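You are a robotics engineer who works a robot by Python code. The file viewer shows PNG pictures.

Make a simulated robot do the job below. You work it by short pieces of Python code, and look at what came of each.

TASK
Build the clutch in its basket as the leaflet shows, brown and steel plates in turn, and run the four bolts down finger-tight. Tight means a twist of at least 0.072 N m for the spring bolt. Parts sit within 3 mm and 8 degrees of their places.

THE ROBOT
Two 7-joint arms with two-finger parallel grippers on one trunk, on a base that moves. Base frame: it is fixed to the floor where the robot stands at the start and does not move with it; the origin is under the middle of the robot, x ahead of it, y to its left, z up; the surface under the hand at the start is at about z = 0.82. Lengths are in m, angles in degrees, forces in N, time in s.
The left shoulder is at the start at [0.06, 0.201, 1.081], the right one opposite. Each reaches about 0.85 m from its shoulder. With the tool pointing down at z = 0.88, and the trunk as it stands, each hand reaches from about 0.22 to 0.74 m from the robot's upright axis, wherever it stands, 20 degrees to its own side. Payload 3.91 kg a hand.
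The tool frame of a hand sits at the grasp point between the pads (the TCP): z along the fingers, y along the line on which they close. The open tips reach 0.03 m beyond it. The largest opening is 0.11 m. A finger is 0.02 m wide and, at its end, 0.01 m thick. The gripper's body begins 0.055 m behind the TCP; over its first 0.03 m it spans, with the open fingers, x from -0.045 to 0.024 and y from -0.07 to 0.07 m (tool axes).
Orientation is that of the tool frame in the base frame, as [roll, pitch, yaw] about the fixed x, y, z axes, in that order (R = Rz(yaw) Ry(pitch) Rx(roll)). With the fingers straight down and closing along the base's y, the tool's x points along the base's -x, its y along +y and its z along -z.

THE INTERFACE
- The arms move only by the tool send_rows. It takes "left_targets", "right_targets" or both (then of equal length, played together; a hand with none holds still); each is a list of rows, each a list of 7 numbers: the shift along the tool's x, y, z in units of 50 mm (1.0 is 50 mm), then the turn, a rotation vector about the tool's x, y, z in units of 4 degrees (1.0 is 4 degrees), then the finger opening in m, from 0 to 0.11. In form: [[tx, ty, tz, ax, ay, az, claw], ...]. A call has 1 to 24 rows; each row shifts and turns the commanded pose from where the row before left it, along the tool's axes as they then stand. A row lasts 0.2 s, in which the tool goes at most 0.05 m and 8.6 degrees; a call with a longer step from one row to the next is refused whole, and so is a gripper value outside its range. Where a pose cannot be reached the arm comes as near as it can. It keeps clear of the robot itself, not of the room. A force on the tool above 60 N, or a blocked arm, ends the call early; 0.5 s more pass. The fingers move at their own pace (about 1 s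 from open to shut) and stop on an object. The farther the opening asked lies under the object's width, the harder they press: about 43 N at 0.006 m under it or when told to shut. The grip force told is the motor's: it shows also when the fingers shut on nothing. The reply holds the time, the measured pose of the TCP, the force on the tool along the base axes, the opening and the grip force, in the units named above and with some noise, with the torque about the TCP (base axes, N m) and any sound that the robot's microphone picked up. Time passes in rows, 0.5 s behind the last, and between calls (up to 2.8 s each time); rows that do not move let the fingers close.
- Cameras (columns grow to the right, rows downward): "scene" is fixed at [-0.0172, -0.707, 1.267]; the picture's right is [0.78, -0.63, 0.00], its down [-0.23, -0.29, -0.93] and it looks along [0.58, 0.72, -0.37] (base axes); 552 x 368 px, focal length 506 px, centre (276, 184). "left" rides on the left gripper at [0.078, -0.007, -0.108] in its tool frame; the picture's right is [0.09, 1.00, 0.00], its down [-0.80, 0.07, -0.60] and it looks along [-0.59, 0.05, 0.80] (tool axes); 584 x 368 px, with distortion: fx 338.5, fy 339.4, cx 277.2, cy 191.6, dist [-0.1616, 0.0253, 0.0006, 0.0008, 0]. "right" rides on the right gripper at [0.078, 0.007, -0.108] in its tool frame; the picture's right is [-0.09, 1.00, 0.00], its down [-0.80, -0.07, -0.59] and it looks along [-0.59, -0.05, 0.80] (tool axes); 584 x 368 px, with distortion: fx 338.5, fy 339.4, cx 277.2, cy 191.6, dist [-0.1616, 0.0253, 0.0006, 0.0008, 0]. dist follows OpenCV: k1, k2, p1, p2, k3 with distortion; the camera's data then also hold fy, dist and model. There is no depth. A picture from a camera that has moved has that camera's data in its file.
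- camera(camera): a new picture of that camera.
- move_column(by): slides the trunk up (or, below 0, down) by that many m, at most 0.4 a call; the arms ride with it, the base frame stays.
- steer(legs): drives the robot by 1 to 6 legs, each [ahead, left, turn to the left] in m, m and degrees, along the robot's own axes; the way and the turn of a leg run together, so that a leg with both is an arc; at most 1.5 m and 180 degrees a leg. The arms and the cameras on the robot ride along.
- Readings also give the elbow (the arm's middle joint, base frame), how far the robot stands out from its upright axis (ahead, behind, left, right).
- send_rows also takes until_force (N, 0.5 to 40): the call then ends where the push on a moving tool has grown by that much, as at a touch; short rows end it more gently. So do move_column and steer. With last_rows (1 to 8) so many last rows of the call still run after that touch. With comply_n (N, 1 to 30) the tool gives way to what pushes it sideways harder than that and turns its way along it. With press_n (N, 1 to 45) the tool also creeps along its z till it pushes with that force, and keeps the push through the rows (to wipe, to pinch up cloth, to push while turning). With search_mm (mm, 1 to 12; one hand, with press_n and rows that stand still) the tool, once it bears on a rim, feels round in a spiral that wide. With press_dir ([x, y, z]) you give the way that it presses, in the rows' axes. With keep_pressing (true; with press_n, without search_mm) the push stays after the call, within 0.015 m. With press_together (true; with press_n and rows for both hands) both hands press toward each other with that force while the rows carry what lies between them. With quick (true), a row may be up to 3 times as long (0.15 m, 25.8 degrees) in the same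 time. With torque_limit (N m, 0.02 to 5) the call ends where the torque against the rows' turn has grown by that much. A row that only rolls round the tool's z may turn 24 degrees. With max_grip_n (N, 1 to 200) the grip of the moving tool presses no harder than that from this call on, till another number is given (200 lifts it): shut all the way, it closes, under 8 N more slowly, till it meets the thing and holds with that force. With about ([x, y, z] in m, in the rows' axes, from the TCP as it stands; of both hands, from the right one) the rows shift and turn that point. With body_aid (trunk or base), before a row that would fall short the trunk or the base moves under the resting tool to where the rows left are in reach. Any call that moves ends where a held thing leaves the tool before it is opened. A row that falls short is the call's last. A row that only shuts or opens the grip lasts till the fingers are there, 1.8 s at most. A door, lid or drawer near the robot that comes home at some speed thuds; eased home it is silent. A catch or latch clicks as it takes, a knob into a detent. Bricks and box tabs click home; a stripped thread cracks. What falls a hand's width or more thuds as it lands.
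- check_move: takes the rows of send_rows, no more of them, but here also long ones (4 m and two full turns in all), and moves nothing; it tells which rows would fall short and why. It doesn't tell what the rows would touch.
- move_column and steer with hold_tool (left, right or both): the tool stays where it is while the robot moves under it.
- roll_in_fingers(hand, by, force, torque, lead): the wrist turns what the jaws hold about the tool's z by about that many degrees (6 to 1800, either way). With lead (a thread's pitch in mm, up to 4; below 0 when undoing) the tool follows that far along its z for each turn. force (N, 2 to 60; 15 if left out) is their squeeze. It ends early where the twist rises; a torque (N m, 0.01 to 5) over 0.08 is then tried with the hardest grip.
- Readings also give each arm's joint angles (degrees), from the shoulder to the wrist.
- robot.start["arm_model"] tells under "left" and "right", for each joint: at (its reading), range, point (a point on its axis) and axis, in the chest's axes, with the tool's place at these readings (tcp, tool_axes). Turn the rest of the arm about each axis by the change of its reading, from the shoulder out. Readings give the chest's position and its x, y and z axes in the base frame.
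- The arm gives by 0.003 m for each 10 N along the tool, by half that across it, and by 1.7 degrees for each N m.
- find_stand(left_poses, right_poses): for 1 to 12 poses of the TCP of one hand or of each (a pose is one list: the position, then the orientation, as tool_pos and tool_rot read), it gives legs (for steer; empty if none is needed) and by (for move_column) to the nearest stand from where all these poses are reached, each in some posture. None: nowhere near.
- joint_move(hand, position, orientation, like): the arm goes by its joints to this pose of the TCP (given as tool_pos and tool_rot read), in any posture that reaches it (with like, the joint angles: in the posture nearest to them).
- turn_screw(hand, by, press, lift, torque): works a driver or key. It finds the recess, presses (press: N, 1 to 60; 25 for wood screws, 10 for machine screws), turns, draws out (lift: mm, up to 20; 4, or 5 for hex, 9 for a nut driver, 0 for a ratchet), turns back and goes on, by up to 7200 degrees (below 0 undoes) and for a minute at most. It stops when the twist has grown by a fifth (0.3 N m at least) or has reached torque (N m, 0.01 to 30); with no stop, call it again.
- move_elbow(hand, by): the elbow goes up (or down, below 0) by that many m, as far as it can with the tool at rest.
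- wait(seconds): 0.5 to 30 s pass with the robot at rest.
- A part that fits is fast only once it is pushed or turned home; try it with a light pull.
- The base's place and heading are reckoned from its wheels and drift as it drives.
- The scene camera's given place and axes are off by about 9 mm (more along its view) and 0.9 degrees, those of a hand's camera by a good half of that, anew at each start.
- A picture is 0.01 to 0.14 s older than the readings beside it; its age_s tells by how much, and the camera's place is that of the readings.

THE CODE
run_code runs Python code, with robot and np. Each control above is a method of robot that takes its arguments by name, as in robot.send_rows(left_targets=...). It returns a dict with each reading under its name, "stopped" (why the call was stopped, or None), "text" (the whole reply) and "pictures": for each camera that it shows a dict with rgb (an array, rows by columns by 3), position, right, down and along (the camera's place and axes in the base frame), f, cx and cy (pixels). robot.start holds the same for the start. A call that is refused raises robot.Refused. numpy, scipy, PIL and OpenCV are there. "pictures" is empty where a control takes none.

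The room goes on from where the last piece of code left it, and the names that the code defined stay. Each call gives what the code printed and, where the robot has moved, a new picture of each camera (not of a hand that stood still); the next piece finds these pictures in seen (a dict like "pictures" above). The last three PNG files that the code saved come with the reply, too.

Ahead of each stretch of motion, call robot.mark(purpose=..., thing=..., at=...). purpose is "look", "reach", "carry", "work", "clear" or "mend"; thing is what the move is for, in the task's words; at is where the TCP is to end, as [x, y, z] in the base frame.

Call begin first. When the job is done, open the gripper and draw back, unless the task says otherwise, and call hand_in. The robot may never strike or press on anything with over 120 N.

Request:
begin()

```text
The code runs in /workdir/runs/start0.
t: 0.0
left_tool_pos: [0.4381, 0.0769, 1.1693]
left_tool_rot: [-180.0, -0.1, -180.0]
left_force: [0.6, -0.5, 0.0]
left_wrist_torque: [0.01, 0.0, 0.01]
left_opening: 0.11
left_grasp_force: 0.0
left_joint angles: [-30.5, 23.3, -0.6, 80.9, -17.1, 86.2, 32.6]
left_elbow: [0.1754, 0.2415, 1.3937]
right_tool_pos: [0.3574, -0.2668, 1.1821]
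right_tool_rot: [-179.9, 0.0, -180.0]
right_force: [-0.6, -0.7, 0.2]
right_wrist_torque: [0.0, -0.04, 0.03]
right_opening: 0.11
right_grasp_force: 0.1
right_joint angles: [-26.1, -2.1, -16.9, 97.1, -20.4, 88.3, 10.4]
right_elbow: [0.047, -0.3204, 1.3993]
trunk travel left (down, up): [-0.525, 0.065]
robot x, y, heading: [-0.0019, 0.0006, -0.1]
stands out: [0.491, 0.287, 0.317, 0.39]
chest position: [0.002, 0.0001, 1.0804]
chest axes: [[1.0, 0.0, -0.0014], [0.0, 1.0, 0.0005], [0.0014, -0.0005, 1.0]]
at 0 s; pictures: scene, right, left
```

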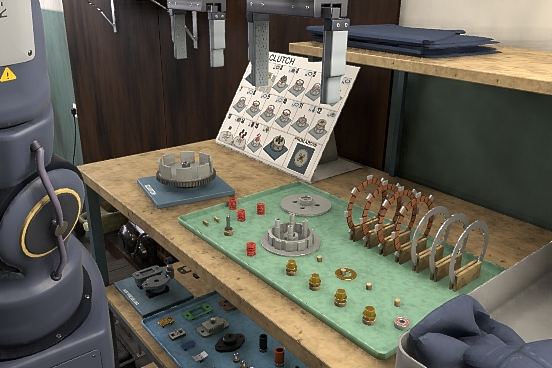

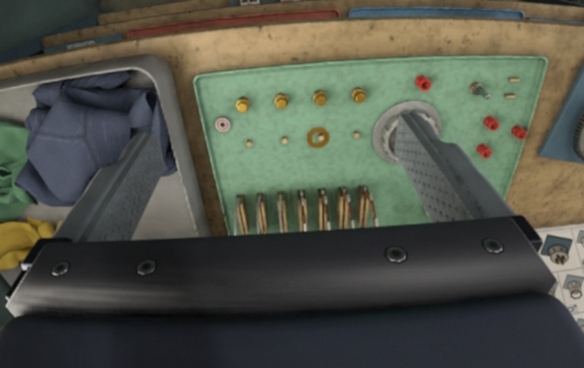

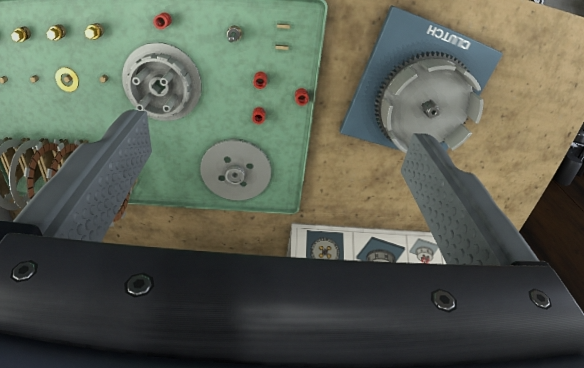

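```python
from PIL import Image
import cv2, os
print(robot.start.keys())
for k,v in robot.start['pictures'].items():
    print(k,{a:(b if a!='rgb' else b.shape) for a,b in v.items()})
print(robot.start['arm_model'])
def crop(p,box,s,name):
    im=Image.fromarray(p['rgb']).crop(box)
    im=im.resize((int(im.width*s),int(im.height*s)),Image.BICUBIC)
    im.save(name)
P0=robot.start['pictures']
crop(P0['scene'],(200,40,380,195),6,'a.png')
crop(P0['scene'],(130,140,500,360),3.5,'b.png')
crop(P0['left'],(0,0,584,280),2.5,'c.png')
```

```text
dict_keys(['stopped', 'text', 't', 'left_tool_pos', 'left_tool_rot', 'left_force', 'left_wrist_torque', 'left_opening', 'left_grasp_force', 'left_joint angles', 'left_elbow', 'right_tool_pos', 'right_tool_rot', 'right_force', 'right_wrist_torque', 'right_opening', 'right_grasp_force', 'right_joint angles', 'right_elbow', 'trunk travel left (down, up)', 'robot x, y, heading', 'stands out', 'chest position', 'chest axes', 'pictures', 'arm_model'])
scene {'position': array([-0.0172, -0.707 ,  1.267 ]), 'right': array([ 0.7797, -0.6261,  0.    ]), 'down': array([-0.2311, -0.2878, -0.9294]), 'along': array([ 0.5819,  0.7247, -0.3692]), 'f': 505.5, 'cx': 276.0, 'cy': 184.0, 'age_s': 0.07, 'rgb': (368, 552, 3)}
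right {'position': array([ 0.2787, -0.2592,  1.2881]), 'right': array([8.810e-02, 9.961e-01, 5.000e-04]), 'down': array([ 0.8012, -0.0711,  0.5942]), 'along': array([ 0.592 , -0.052 , -0.8043]), 'f': 338.5, 'cx': 277.2, 'cy': 191.6, 'fy': 339.4, 'dist': array([-0.1616,  0.0253,  0.0006,  0.0008,  0.    ]), 'model': 'radial', 'age_s': 0.034, 'rgb': (368, 584, 3)}
left {'position': array([0.3624, 0.0683, 1.2765]), 'right': array([-8.810e-02,  9.961e-01,  3.000e-04]), 'down': array([0.8015, 0.0708, 0.5939]), 'along': array([ 0.5916,  0.0524, -0.8046]), 'f': 338.5, 'cx': 277.2, 'cy': 191.6, 'fy': 339.4, 'dist': array([-0.1616,  0.0253,  0.0006,  0.0008,  0.    ]), 'model': 'radial', 'age_s': 0.034, 'rgb': (368, 584, 3)}
{'left': {'at': [-30.5, 23.29, -0.63, 80.92, -17.09, 86.25, 32.59], 'range': [[-129.0, 129.0], [-84.0, 118.0], [-147.0, 147.0], [2.0, 152.0], [-164.0, 164.0], [-115.0, 115.0], [-172.0, 172.0]], 'point': [[0.0587, 0.1466, -0.1509], [0.0585, 0.2019, 0.0002], [0.0929, 0.2148, 0.0947], [0.1733, 0.2448, 0.3152], [0.2572, 0.1911, 0.3089], [0.4356, 0.0771, 0.2954], [0.4357, 0.077, 0.2254]], 'axis': [[-0.0013, 0.3433, 0.9392], [0.5079, 0.8093, -0.2951], [-0.3395, -0.1269, -0.932], [0.4992, 0.8155, -0.2928], [-0.8409, 0.5375, 0.0637], [0.5386, 0.8425, 0.0005], [-0.0017, 0.0005, 1.0]], 'slides': [False, False, False, False, False, False, False], 'tcp': [0.436, 0.077, 0.0904], 'tool_axes': [[-1.0, -0.0001, -0.0017], [-0.0001, 1.0, -0.0005], [0.0017, -0.0005, -1.0]]}, 'right': {'at': [-26.08, -2.11, -16.91, 97.14, -20.44, 88.3, 10.42], 'range': [[-129.0, 129.0], [-84.0, 118.0], [-147.0, 147.0], [2.0, 152.0], [-164.0, 164.0], [-115.0, 115.0], [-172.0, 172.0]], 'point': [[0.0587, -0.1458, -0.1508], [0.0585, -0.2009, 0.0004], [0.055, -0.2372, 0.095], [0.0469, -0.3217, 0.3159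], [0.1451, -0.3037, 0.3131], [0.3536, -0.2653, 0.3072], [0.3538, -0.2654, 0.2372]], 'axis': [[0.0013, 0.3425, -0.9395], [-0.4401, 0.8438, 0.307], [-0.0343, -0.3575, 0.9333], [-0.1602, 0.9237, 0.3479], [0.9831, 0.1809, -0.0277], [-0.181, 0.9835, -0.0012], [0.0021, -0.0009, -1.0]], 'slides': [False, False, False, False, False, False, False], 'tcp': [0.3541, -0.2655, 0.1022], 'tool_axes': [[-1.0, -0.0002, -0.0021], [-0.0002, 1.0, -0.0009], [0.0021, -0.0009, -1.0]]}}
at 0 s; pictures: a.png, b.png, c.png
```

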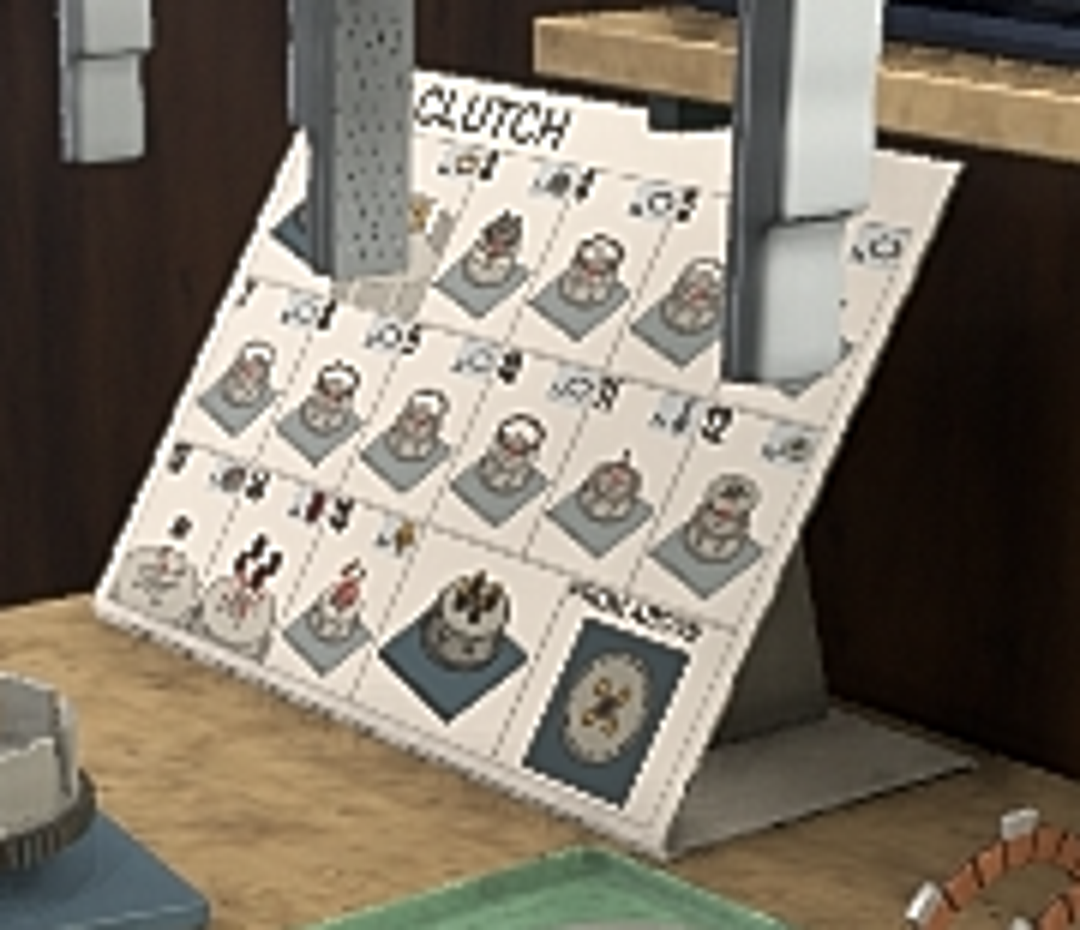

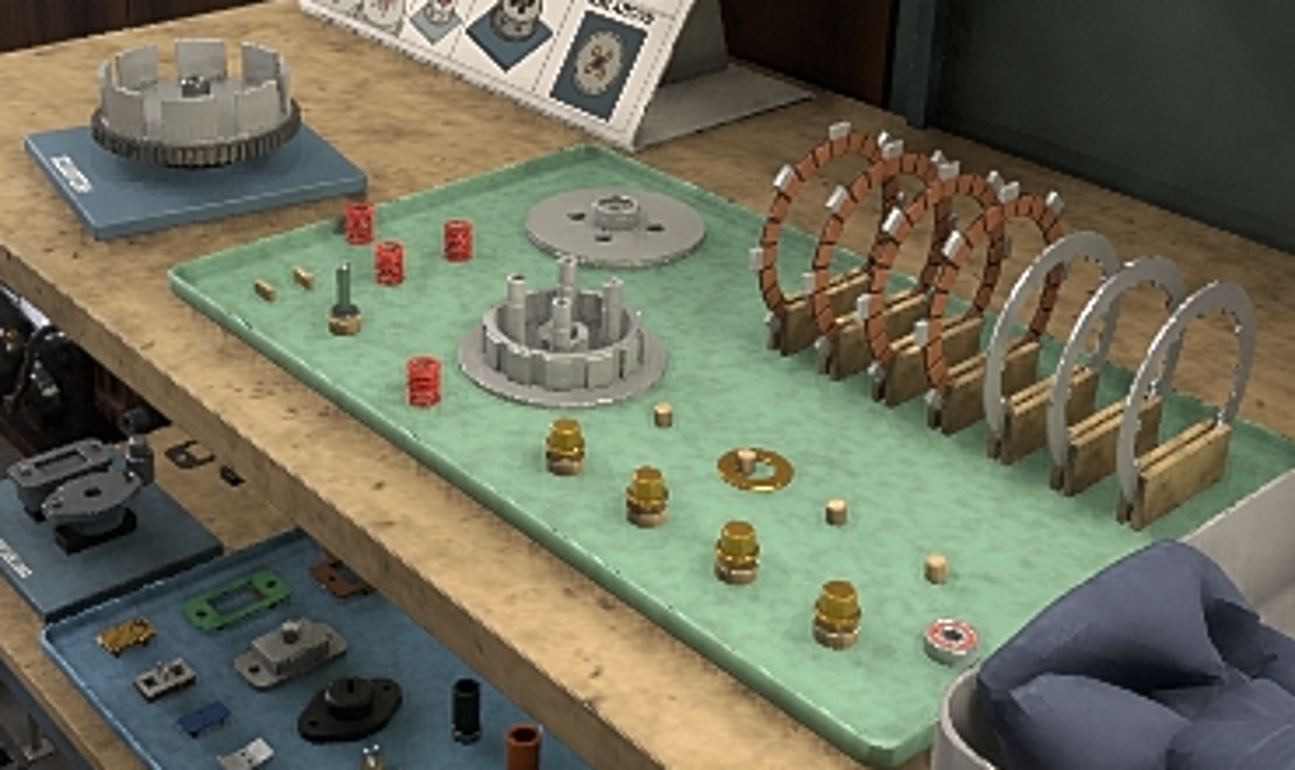

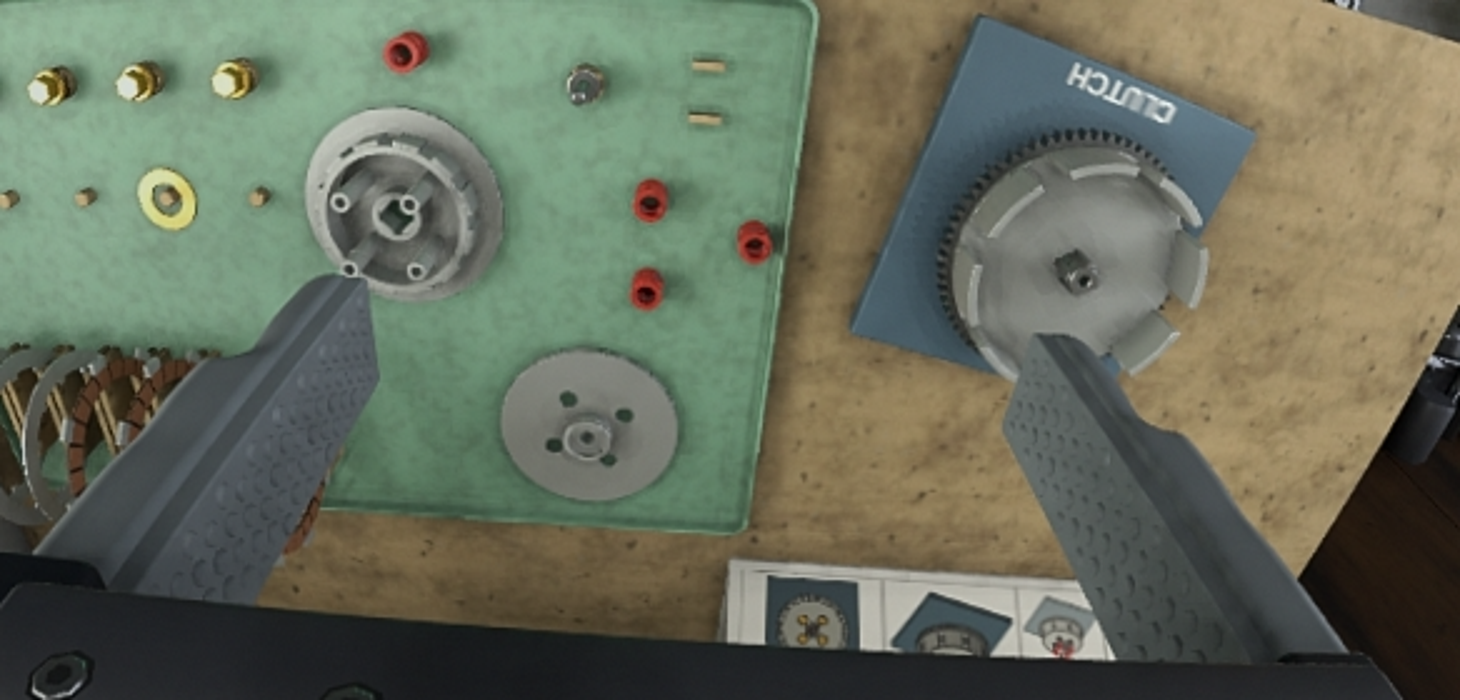

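```python
from scipy.spatial.transform import Rotation as Rot
np.set_printoptions(precision=4,suppress=True,linewidth=160)
def ray(p,u,v):
    fx=p['f']; fy=p.get('fy',fx)
    if 'dist' in p:
        K=np.array([[fx,0,p['cx']],[0,fy,p['cy']],[0,0,1]])
        q=cv2.undistortPointsIter(np.array([[[u,v]]],float),K,np.array(p['dist'],float),None,None,(cv2.TERM_CRITERIA_COUNT|cv2.TERM_CRITERIA_EPS,50,1e-10))[0,0]
    else: q=[(u-p['cx'])/fx,(v-p['cy'])/fy]
    d=np.array(p['along'])+q[0]*np.array(p['right'])+q[1]*np.array(p['down'])
    return np.array(p['position'],float),d/np.linalg.norm(d)
def onz(p,u,v,z):
    o,d=ray(p,u,v); return o+d*(z-o[2])/d[2]
def proj(p,X):
    X=np.atleast_2d(np.array(X,float))-np.array(p['position'])
    z=X@np.array(p['along']); x=X@np.array(p['right'])/z; y=X@np.array(p['down'])/z
    if 'dist' in p:
        k1,k2,p1,p2,k3=p['dist']; r2=x*x+y*y; s=1+k1*r2+k2*r2*r2+k3*r2**3
        x,y=x*s+2*p1*x*y+p2*(r2+2*x*x), y*s+p1*(r2+2*y*y)+2*p2*x*y
    return np.stack([p['cx']+p['f']*x,p['cy']+p.get('fy',p['f'])*y],-1)
def tri(*obs):
    A=np.zeros((3,3));b=np.zeros(3);rs=[]
    for p,u,v in obs:
        o,d=ray(p,u,v);M=np.eye(3)-np.outer(d,d);A+=M;b+=M@o;rs.append((o,M))
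    X=np.linalg.solve(A,b)
    return X,[round(float(np.linalg.norm(M@(X-o))),4) for o,M in rs]
S,L,R=P0['scene'],P0['left'],P0['right']
print('leaflet BL',onz(S,216,141,.82),'BR',onz(S,311,182,.82), 'L corner',onz(L,291,224,.82))
print('shaft top',tri((S,130+195/3.5,140+80/3.5),(L,1082/2.5,280/2.5)))
print('bolt1',tri((S,130+565/3.5,140+425/3.5),(L,232/2.5,82/2.5),(R,359,96)))
print('spring',tri((S,130+424/3.5,140+360/3.5),(L,403/2.5,55/2.5),(R,424,84)))
print('tray corner',tri((S,130+172/3.5,140+272/3.5),(L,815/2.5,5/2.5),(R,546,58)))
print('pp top',tri((S,130+616/3.5,140+203/3.5),(L,587/2.5,438/2.5)))
print('base corner',tri((S,130+100/3.5,140+226/3.5),(L,980/2.5,18/2.5)))
crop(R,(180,40,584,250),3.5,'a.png')
```

```text
leaflet BL [0.767  0.5617 0.82  ] BR [0.7615 0.1276 0.82  ] L corner [0.7681 0.1292 0.82  ]
shaft top (array([0.509 , 0.2813, 0.8823]), [0.0005, 0.0005])
bolt1 (array([ 0.4533, -0.1603,  0.8433]), [0.0012, 0.0015, 0.001])
spring (array([ 0.4395, -0.0686,  0.8436]), [0.0012, 0.0022, 0.0021])
tray corner (array([0.4057, 0.1293, 0.8286]), [0.0014, 0.0039, 0.0044])
pp top (array([0.6569, 0.0287, 0.8397]), [0.0009, 0.0009])
base corner (array([0.3992, 0.2117, 0.832 ]), [0.0022, 0.0022])
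at 0 s; pictures: a.png
```

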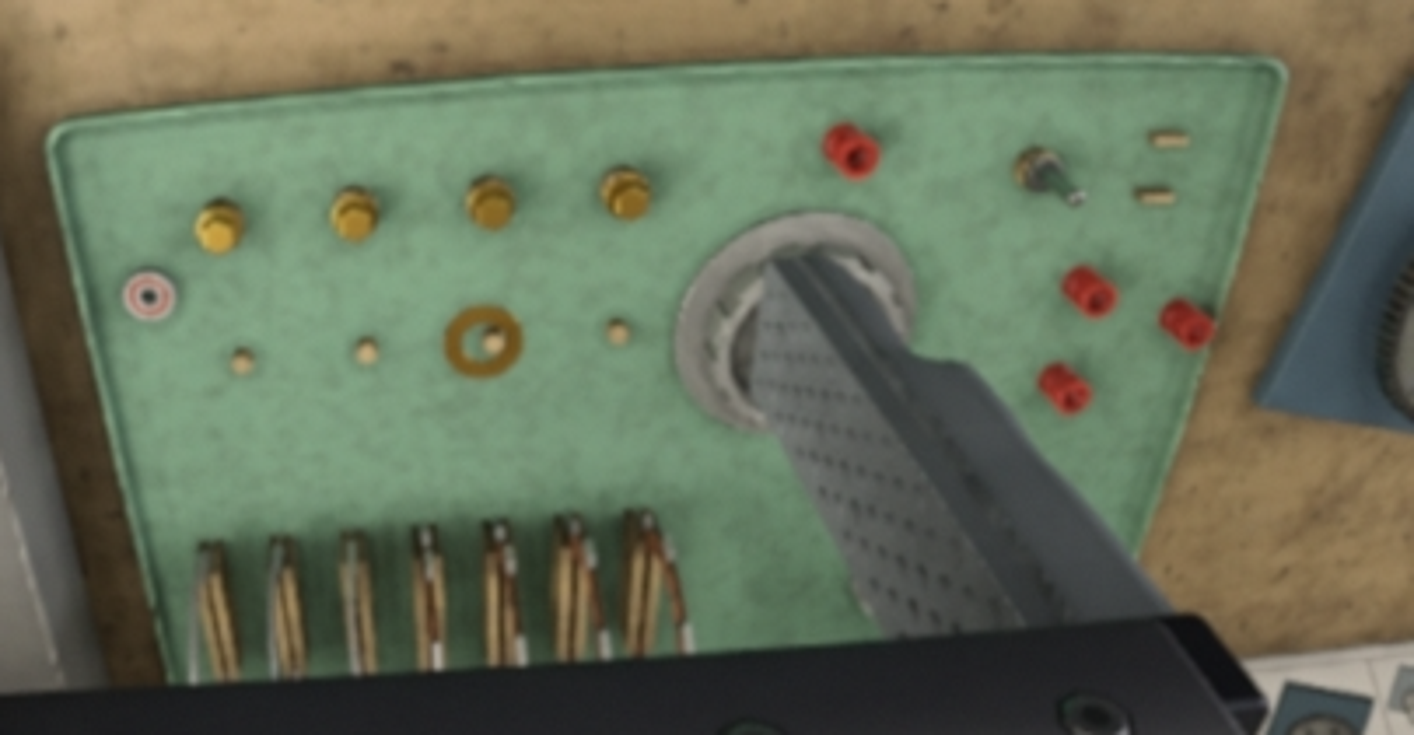

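```python
def avg(cam,n=8):
    ps=[robot.camera(camera=cam)['pictures'][cam] for i in range(n)]
    p=dict(ps[-1]); p['rgb']=np.clip(np.mean([q['rgb'].astype(float) for q in ps],0)+.5,0,255).astype(np.uint8)
    for k in ('position','right','down','along'): p[k]=np.mean([q[k] for q in ps],0)
    return p
r=robot.camera(camera='scene'); print(r['text'])
S=avg('scene'); L=avg('left'); R=avg('right')
def crop(p,box,s,name):
    im=Image.fromarray(p['rgb'] if isinstance(p,dict) else p).crop(box)
    im=im.resize((int(im.width*s),int(im.height*s)),Image.LANCZOS)
    im.save(name)
crop(S,(335,160,495,300),8,'a.png')
crop(S,(135,135,345,265),7,'b.png')
crop(L,(330,0,520,160),7,'c.png')
```

```text
taken
at 0 s; pictures: a.png, b.png, c.png
```

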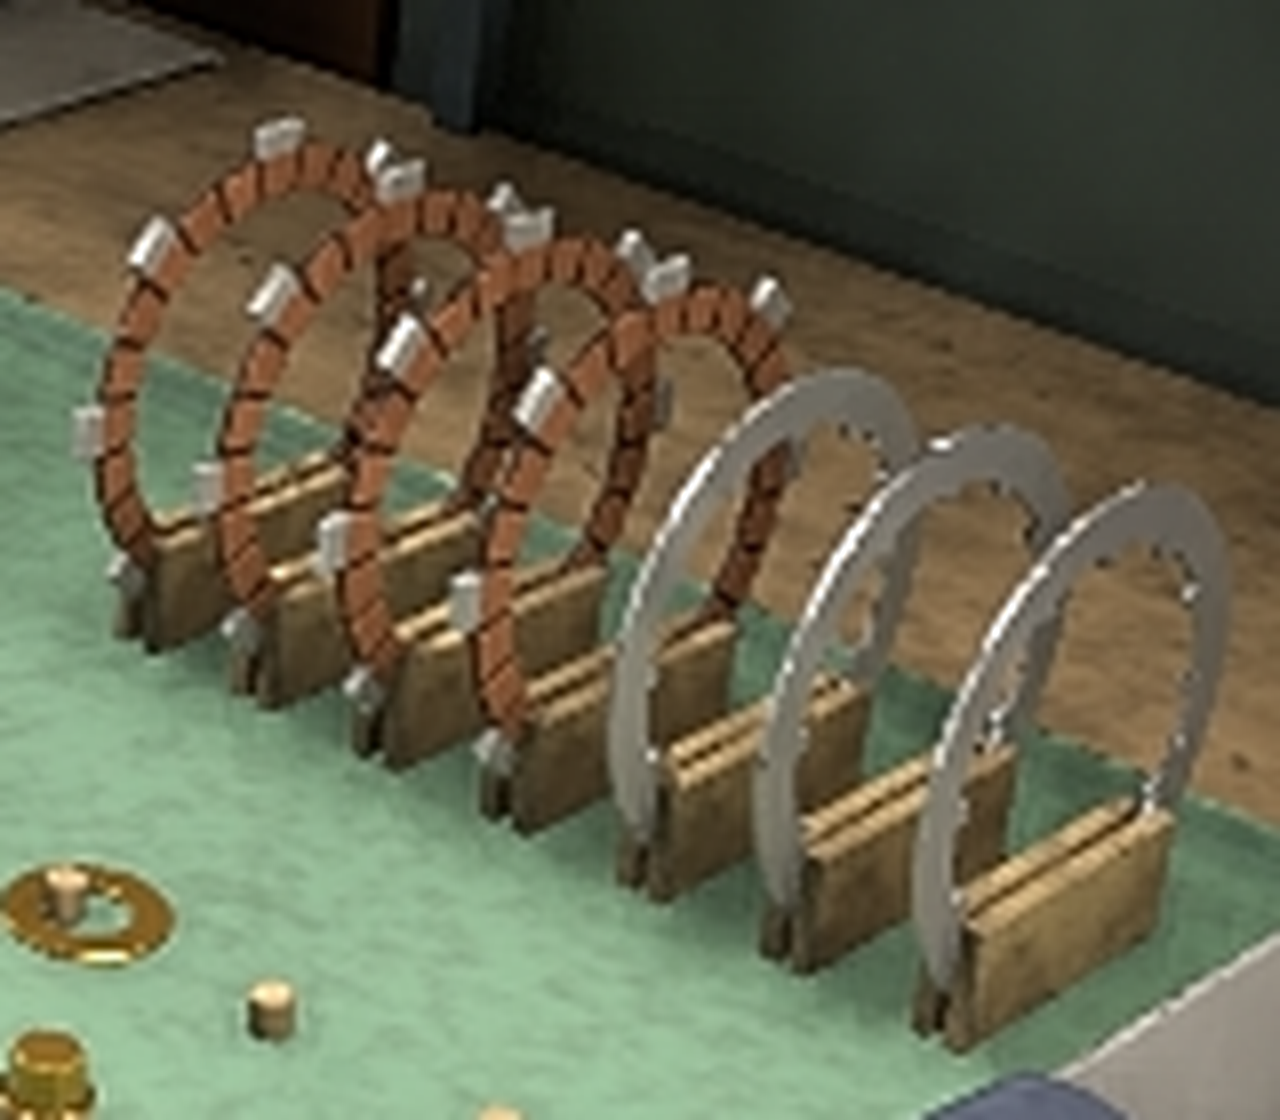

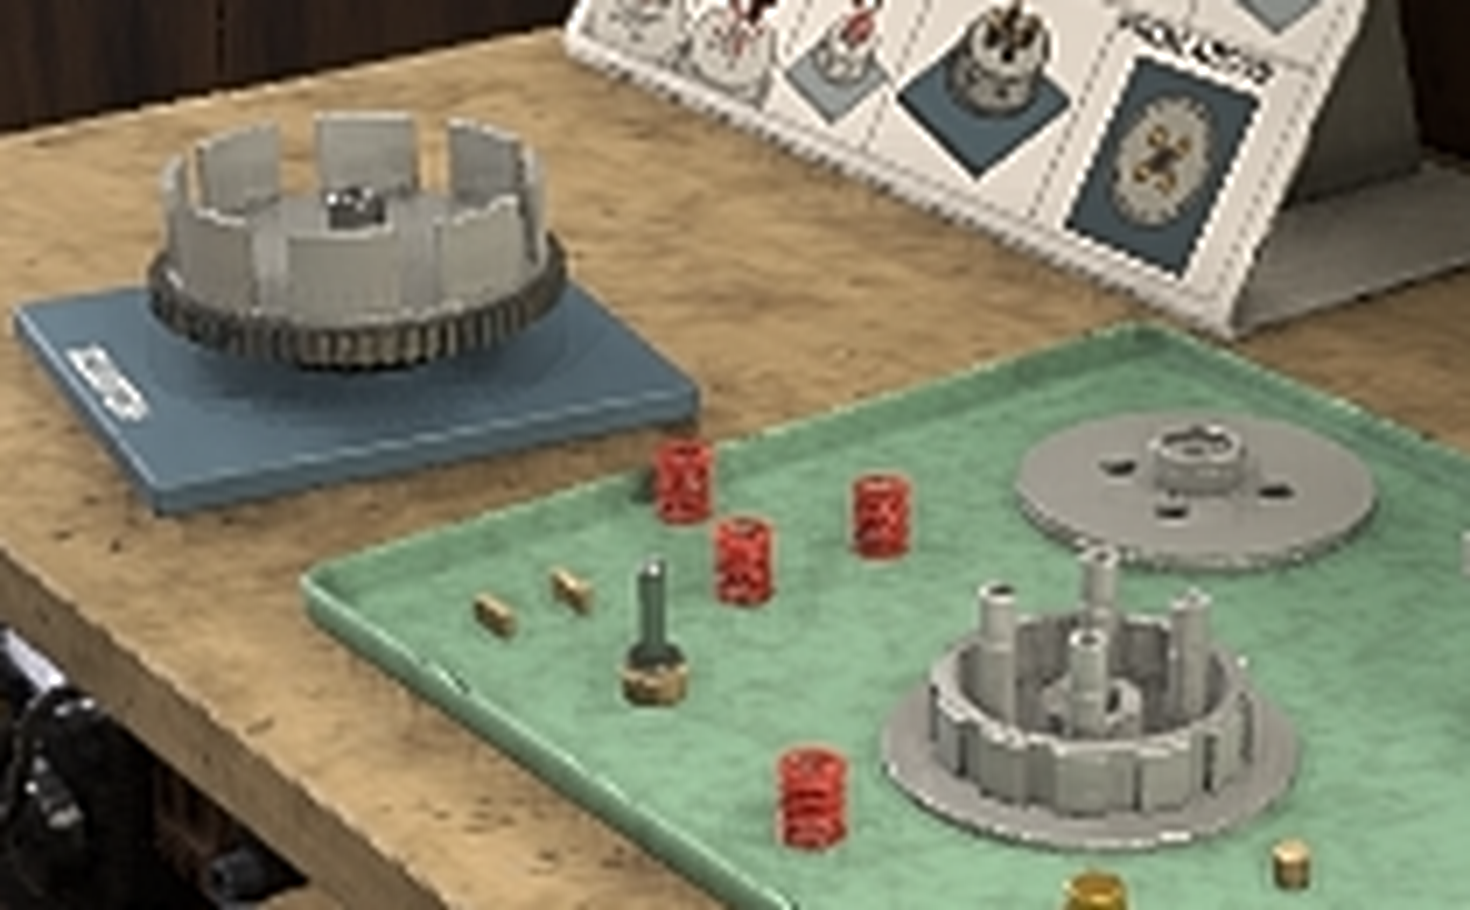

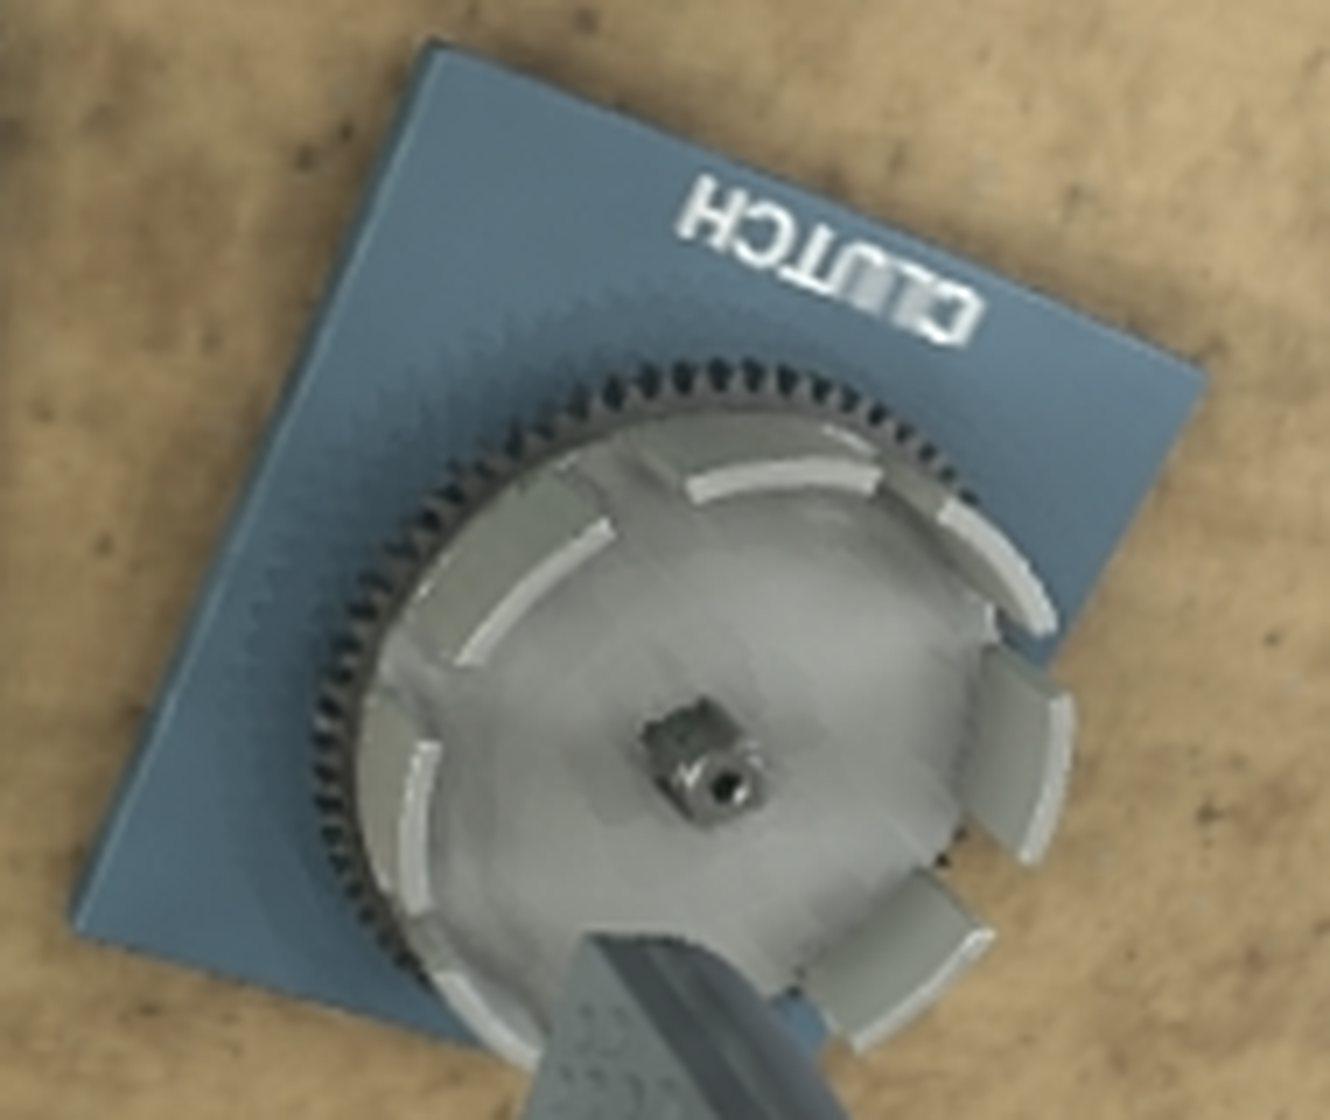

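```python
def cL(u,v): return 330+(u+.5)/7-.5,(v+.5)/7-.5
def cSb(u,v): return 135+(u+.5)/7-.5,135+(v+.5)/7-.5
def cSa(u,v): return 335+(u+.5)/8-.5,160+(v+.5)/8-.5
print('shaft',tri((L,*cL(727,786)),(S,*cSb(357,192))))
print('corner',tri((L,*cL(435,45)),(S,*cSb(158,492))),tri((L,*cL(1205,375)),(S,*cSb(17,310))),tri((L,*cL(75,920)),(S,*cSb(697,385))))
ends=[(692,490),(878,478),(945,512),(1048,628),(1063,700),(1030,858),(985,932),(855,1042),(420,910),(428,745),(462,660),(608,527)]
for z in (0.885,0.895):
    Q=np.array([onz(L,*cL(*e),z) for e in ends])
    A=np.c_[2*Q[:,:2],np.ones(len(Q))]; s=np.linalg.lstsq(A,(Q[:,:2]**2).sum(1),rcond=None)[0]
    c=s[:2]; r=np.sqrt(s[2]+c@c); print(z,c,r,np.degrees(np.arctan2(Q[:,1]-c[1],Q[:,0]-c[0])))
print('tab end',tri((L,*cL(462,660)),(S,*cSb(403,235))),tri((L,*cL(608,527)),(S,*cSb(288,238))))
# racks
for a in [(960,1050),(1160,935),(805,972),(660,900),(522,832),(395,770),(272,708),(153,652)]:
    print(onz(S,*cSa(*a),0.822))
def ony(p,u,v,y):
    o,d=ray(p,u,v); return o+d*(y-o[1])/d[1]
y0=onz(S,*cSa(940,1040),0.822)[1]
pts=[(1160,483),(1228,600),(915,860),(1000,630),(1070,535),(1200,760),(935,980)]
Q=np.array([ony(S,*cSa(*a),y0) for a in pts]); print(Q)
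B=Q[:,[0,2]];s=np.linalg.lstsq(np.c_[2*B,np.ones(len(B))],(B**2).sum(1),rcond=None)[0];print(s[:2],np.sqrt(s[2]+s[:2]@s[:2]))
print('hub flange',np.linalg.norm(onz(L,306/2.5,200/2.5,.825)-onz(L,503/2.5,205/2.5,.825)),'pp',np.linalg.norm(onz(L,501/2.5,424/2.5,.83)-onz(L,679/2.5,426/2.5,.83)))
print('leaf top right',ony(S,360.8,67,0.128))
print('hub',onz(L,404/2.5,203/2.5,.825),'washer',onz(L,167/2.5,198/2.5,.823),onz(R,180+483/3.5,40+341/3.5,.823))
```

```text
shaft (array([0.5081, 0.2806, 0.8847]), [0.0008, 0.0008])
corner (array([0.397 , 0.2114, 0.8321]), [0.0012, 0.0012]) (array([0.4291, 0.3814, 0.8322]), [0.001, 0.001]) (array([0.5723, 0.1789, 0.8323]), [0.0002, 0.0002])
0.885 [0.5101 0.2847] 0.062148965729634284 [-153.0668  175.3164  161.334   130.6991  116.692    87.133    71.9288   41.966   -62.7882  -93.332  -108.2342 -138.6707]
0.895 [0.5063 0.2792] 0.060561508112017916 [-153.0668  175.3164  161.334   130.6991  116.692    87.133    71.9288   41.966   -62.7882  -93.332  -108.2342 -138.6707]
tab end (array([0.4904, 0.2217, 0.8901]), [0.002, 0.002]) (array([0.4626, 0.2414, 0.8902]), [0.0003, 0.0003])
[ 0.6189 -0.3587  0.822 ]
[ 0.6874 -0.3604  0.822 ]
[ 0.6191 -0.3233  0.822 ]
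[ 0.6189 -0.2882  0.822 ]
[ 0.6186 -0.2529  0.822 ]
[ 0.6181 -0.2186  0.822 ]
[ 0.6182 -0.1829  0.822 ]
[ 0.617  -0.1476  0.822 ]
[[ 0.669  -0.3542  0.9274]
 [ 0.7041 -0.3542  0.8907]
 [ 0.6002 -0.3542  0.8695]
 [ 0.6183 -0.3542  0.9122]
 [ 0.6383 -0.3542  0.9258]
 [ 0.704  -0.3542  0.854 ]
 [ 0.6137 -0.3542  0.8377]]
[0.654  0.8741] 0.05379329920458611
hub flange 0.11246656322468938 pp 0.1125019648061877
leaf top right [0.915  0.128  1.0795]
hub [ 0.5203 -0.0778  0.825 ] washer [ 0.5223 -0.2221  0.823 ] [ 0.5237 -0.2177  0.823 ]
at 0 s; pictures: none, as the robot has not moved
```

```python
from scipy.spatial.transform import Slerp
def rpy(a): return Rot.from_euler('xyz',a,degrees=True)
def RZ(a): return Rot.from_euler('z',a,degrees=True)
def RY(a): return Rot.from_euler('y',a,degrees=True)
def RX(a): return Rot.from_euler('x',a,degrees=True)
DOWN=Rot.from_matrix(np.diag([-1.,1,-1]))
def down(yaw=0): return RZ(yaw)*DOWN
CMD={h:[np.array(robot.start[h+'_tool_pos'],float),rpy(robot.start[h+'_tool_rot']),0.11] for h in('left','right')}
LAST=robot.start
def plan(start,wps,v=0.042,w=7.8,blend=0.04,n=None,ease=True):
    # wps: list of (p,R,opening); rounded corners, eased ends
    W=[(np.array(start[0],float),start[1],start[2])]
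    for a in wps:
        W.append((np.array(a[0],float), a[1] if a[1] is not None else W[-1][1], a[2] if len(a)>2 and a[2] is not None else W[-1][2]))
    def mix(a,b,t): return (a[0]+(b[0]-a[0])*t, a[1]*Rot.from_rotvec((a[1].inv()*b[1]).as_rotvec()*t), a[2]+(b[2]-a[2])*t)
    D=[W[0]]; cur=W[0]
    for i in range(1,len(W)):
        if i<len(W)-1 and blend>0:
            l0=np.linalg.norm(W[i][0]-W[i-1][0]); l1=np.linalg.norm(W[i+1][0]-W[i][0])
            a=mix(W[i],W[i-1],min(.48,blend/max(l0,1e-6))); b=mix(W[i],W[i+1],min(.48,blend/max(l1,1e-6)))
            D+=[mix(cur,a,t) for t in np.linspace(0,1,25)[1:]]
            D+=[mix(mix(a,W[i],t),mix(W[i],b,t),t) for t in np.linspace(0,1,17)[1:]]; cur=b
        else:
            D+=[mix(cur,W[i],t) for t in np.linspace(0,1,25)[1:]]; cur=W[i]
    c=np.r_[0,np.cumsum([max(np.linalg.norm(b[0]-a[0])/v,np.degrees((a[1].inv()*b[1]).magnitude())/w,1e-6) for a,b in zip(D,D[1:])])]
    N=n or max(1,int(np.ceil(c[-1]+(1.6 if ease and c[-1]>1 else 0))))
    wt=np.ones(N)
    if ease and N>=3:
        wt[0]=.5; wt[-1]=.35
        if N>=5: wt[-2]=.7; wt[1]=.9
    s=np.cumsum(wt)/wt.sum()*c[-1]; out=[]
    for x in s:
        j=min(max(np.searchsorted(c,x),1),len(c)-1); out.append(mix(D[j-1],D[j],min(1,(x-c[j-1])/(c[j]-c[j-1]))))
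    out[-1]=W[-1]
    return out
def torows(start,poses):
    rows=[];p,Rr=start[0],start[1]
    for q,Q,o in poses:
        rows.append([float(x) for x in np.r_[Rr.inv().apply(q-p)/.05,np.degrees((Rr.inv()*Q).as_rotvec())/4,min(.11,max(0,o))]]); p,Rr=q,Q
    return rows
def meas(h,r=None):
    r=r or LAST; return np.array(r[h+'_tool_pos'],float),rpy(r[h+'_tool_rot'])
def show(r,h):
    p,Q=meas(h,r); e=np.degrees((Q*CMD[h][1].inv()).as_rotvec())
    print(h,'t',r['t'],'pos',p,'err mm',np.round((p-CMD[h][0])*1e3,1),'rot err',np.round(e,1),'F',r[h+'_force'],'T',r[h+'_wrist_torque'],'open',r[h+'_opening'],'grip',r[h+'_grasp_force'],'q',r[h+'_joint angles'],'stopped',r['stopped'])
def send(seq,verbose=False,**kw):
    global LAST
    N=max(len(s) for s in seq.values())
    seq={h:list(s)+[s[-1]]*(N-len(s)) for h,s in seq.items()}
    k=int(np.ceil(N/24)); m=int(np.ceil(N/k))
    for i in range(0,N,m):
        r=robot.send_rows(**{h+'_targets':torows(CMD[h],s[i:i+m]) for h,s in seq.items()},**kw); LAST=r
        for h,s in seq.items(): CMD[h]=list(s[i:i+m][-1])
        if r['stopped']: break
    for h in seq: show(r,h)
    extra=[l for l in r['text'].split('\n') if not l.startswith(('t:','left_','right_','trunk','robot x','stands','chest'))]
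    if verbose: print(r['text'])
    elif extra: print(extra)
    return r
def go(h,wps,v=0.042,w=7.8,blend=0.04,n=None,ease=True,**kw): return send({h:plan(CMD[h],wps,v,w,blend,n,ease)},**kw)
def check(h,wps,start=None,**k):
    ps=plan(CMD[h],wps,**k)
    if len(ps)>24: ps=[ps[int(round(i))] for i in np.linspace(0,len(ps)-1,24)]
    r=robot.check_move(**{h+'_targets':torows(CMD[h],ps)}); print(r['text']); return r
CAMP={'left':np.array([0.078,-0.007,-0.108]),'right':np.array([0.078,0.007,-0.108])}
Rl=RY(-40)*RZ(-5)*DOWN
cam=np.array([0.62,0.345,1.10]); pl=cam-Rl.apply(CAMP['left']); print(pl,Rl.apply([0,0,1]))
r=check('left',[(pl,Rl,0.11)]); print({k:v for k,v in r.items() if k!='text'})
def fakecam(h,p,Q):
    p0=robot.start['pictures'][h]; t,T=meas(h,robot.start); M=Q*T.inv()
    d=dict(p0); d['position']=p+M.apply(p0['position']-t)
    for k in('right','down','along'): d[k]=M.apply(p0[k])
    return d
corn=[[.765,.128,.82],[.765,.562,.82],[.915,.562,1.08],[.915,.128,1.08],[.815,.345,.907],[.865,.345,.993]]
print(proj(fakecam('left',pl,Rl),corn))
```

```text
[0.7494 0.3452 1.0676] [ 0.6428  0.     -0.766 ]
every row is in reach
{'stopped': None, 'every row is in reach': '', 'pictures': {}}
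[[   9.8237 -107.297 ]
 [ 550.9945 -107.5096]
 [ 510.7083  243.5445]
 [  47.2278  243.2053]
 [ 279.6535   -5.1485]
 [ 279.3118  129.5835]]
at 0 s; pictures: scene
```

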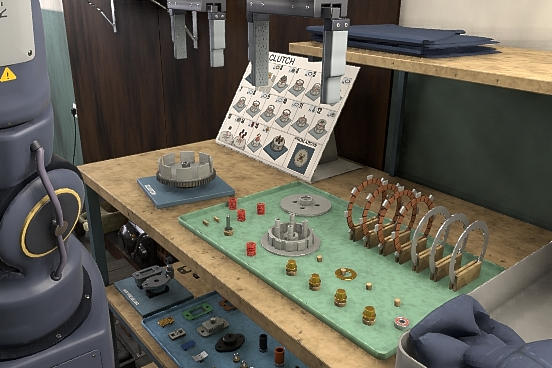

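```python
Rl=RY(-47)*RZ(-5)*DOWN
cam=np.array([0.615,0.345,1.115]); pl=cam-Rl.apply(CAMP['left']); print(pl, proj(fakecam('left',pl,Rl),corn))
check('left',[(pl,Rl,0.11)])
robot.mark(purpose='look',thing='leaflet',at=list(pl))
r=go('left',[(pl,Rl,0.11)],verbose=True)
L1=avg('left',6)
Image.fromarray(L1['rgb'][:260][::-1,::-1]).resize((584*3,780),Image.LANCZOS).save('a.png')
```

```text
[0.7474 0.3452 1.0986] [[ -23.7119 -197.995 ]
 [ 586.9824 -199.5975]
 [ 504.6958  189.7942]
 [  53.1858  189.4439]
 [ 279.809   -64.3344]
 [ 279.354    71.516 ]]
every row is in reach
left t 3.7 pos [0.7478 0.3449 1.0989] err mm [ 0.4 -0.3  0.3] rot err [ 0.  -0.1  0.4] F [-0.5, 0.8, -0.9] T [0.04, 0.03, -0.01] open 0.11 grip 0.1 q [9.4, 43.7, 2.1, 54.7, -16.2, 32.4, -12.4] stopped None
t: 3.7
left_tool_pos: [0.7478, 0.3449, 1.0989]
left_tool_rot: [174.6, 46.9, 173.0]
left_force: [-0.5, 0.8, -0.9]
left_wrist_torque: [0.04, 0.03, -0.01]
left_opening: 0.11
left_grasp_force: 0.1
left_joint angles: [9.4, 43.7, 2.1, 54.7, -16.2, 32.4, -12.4]
left_elbow: [0.2922, 0.3221, 1.2969]
right_tool_pos: [0.3576, -0.2663, 1.182]
right_tool_rot: [-179.9, -0.1, -180.0]
right_force: [-0.2, 0.1, 0.0]
right_wrist_torque: [0.02, 0.0, -0.05]
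right_opening: 0.11
right_grasp_force: 0.1
right_joint angles: [-26.1, -2.2, -16.9, 97.2, -20.4, 88.3, 10.4]
right_elbow: [0.0473, -0.3225, 1.3968]
left joints allow a turn about the tool's z of: [180.0, -220.0]
trunk travel left (down, up): [-0.525, 0.065]
robot x, y, heading: [-0.0019, 0.0006, -0.1]
stands out: [0.781, 0.287, 0.415, 0.389]
chest position: [0.0026, 0.0005, 1.0803]
chest axes: [[1.0, 0.0, -0.0019], [0.0, 1.0, -0.0001], [0.0019, 0.0001, 1.0]]
at 4 s; pictures: scene, left, a.png
```

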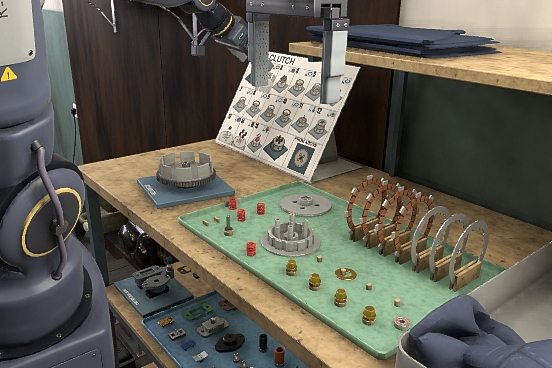

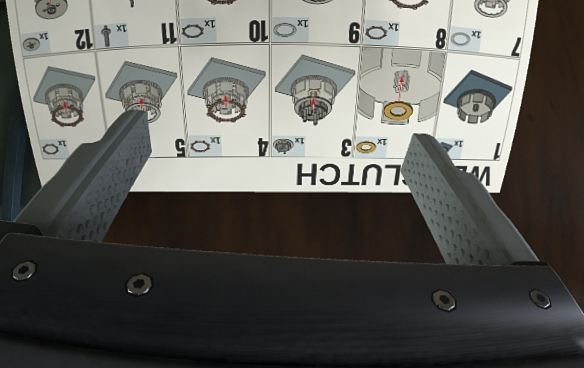

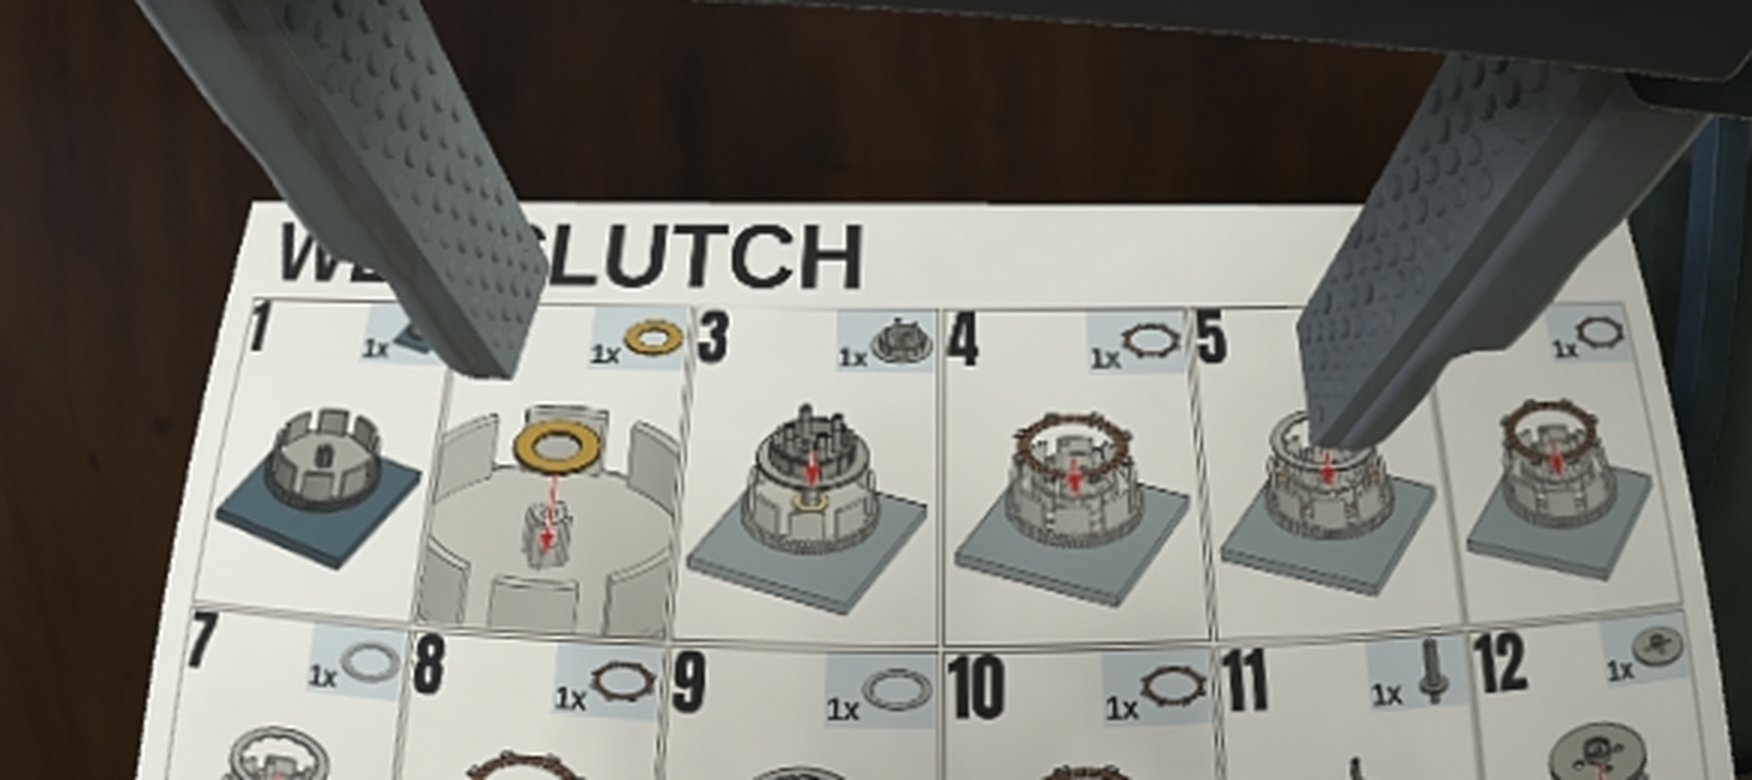

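```python
Rl=RY(-20)*RZ(-5)*DOWN
cam=np.array([0.612,0.315,1.06]); pl=cam-Rl.apply(CAMP['left']); print(pl, proj(fakecam('left',pl,Rl),corn))
for pit in (18,22,26):
    Q=RY(-pit)*RZ(-5)*DOWN; q=cam-Q.apply(CAMP['left']); print(pit,q,proj(fakecam('left',q,Q),corn)[[0,1,4,5]].ravel())
```

```text
[0.7225 0.3152 0.9853] [[ 59.8068  54.0054]
 [554.7807  61.3995]
 [559.6599 400.1343]
 [ 56.3669 410.1408]
 [319.5714 169.1938]
 [319.7726 303.3296]]
18 [0.7199 0.3152 0.9815] [ 61.4445  65.7304 552.8036  72.4554 319.5216 181.1131 320.1207 315.9677]
22 [0.7251 0.3152 0.9892] [ 58.021   42.1825 556.9537  50.2625 319.6571 157.2496 319.4622 290.8301]
26 [0.7297 0.3152 0.9973] [ 53.9962  18.2174 561.9446  27.6945 319.9366 133.2279 318.9524 266.1903]
at 4 s; pictures: none, as the robot has not moved
```

```python
Rl=RY(-26)*RZ(-5)*DOWN
cam=np.array([0.612,0.315,1.06]); pl=cam-Rl.apply(CAMP['left'])
robot.mark(purpose='look',thing='leaflet',at=list(pl))
r=go('left',[(pl,Rl,0.11)])
L2=avg('left',6)
Image.fromarray(L2['rgb'][:250,20:320][::-1,::-1]).resize((300*5,1250),Image.LANCZOS).save('a.png')
Image.fromarray(L2['rgb'][:250,284:584][::-1,::-1]).resize((300*5,1250),Image.LANCZOS).save('b.png')
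```

```text
left t 5.2 pos [0.7303 0.3153 0.9976] err mm [0.6 0.1 0.3] rot err [ 0.2  0.1 -0.1] F [-0.2, 0.2, 0.4] T [-0.04, 0.01, -0.02] open 0.11 grip 0.1 q [6.3, 54.8, -1.7, 45.9, -17.2, 51.5, -9.3] stopped None
["left joints allow a turn about the tool's z of: [170.0, -200.0]"]
at 5 s; pictures: scene, left, a.png, b.png
```

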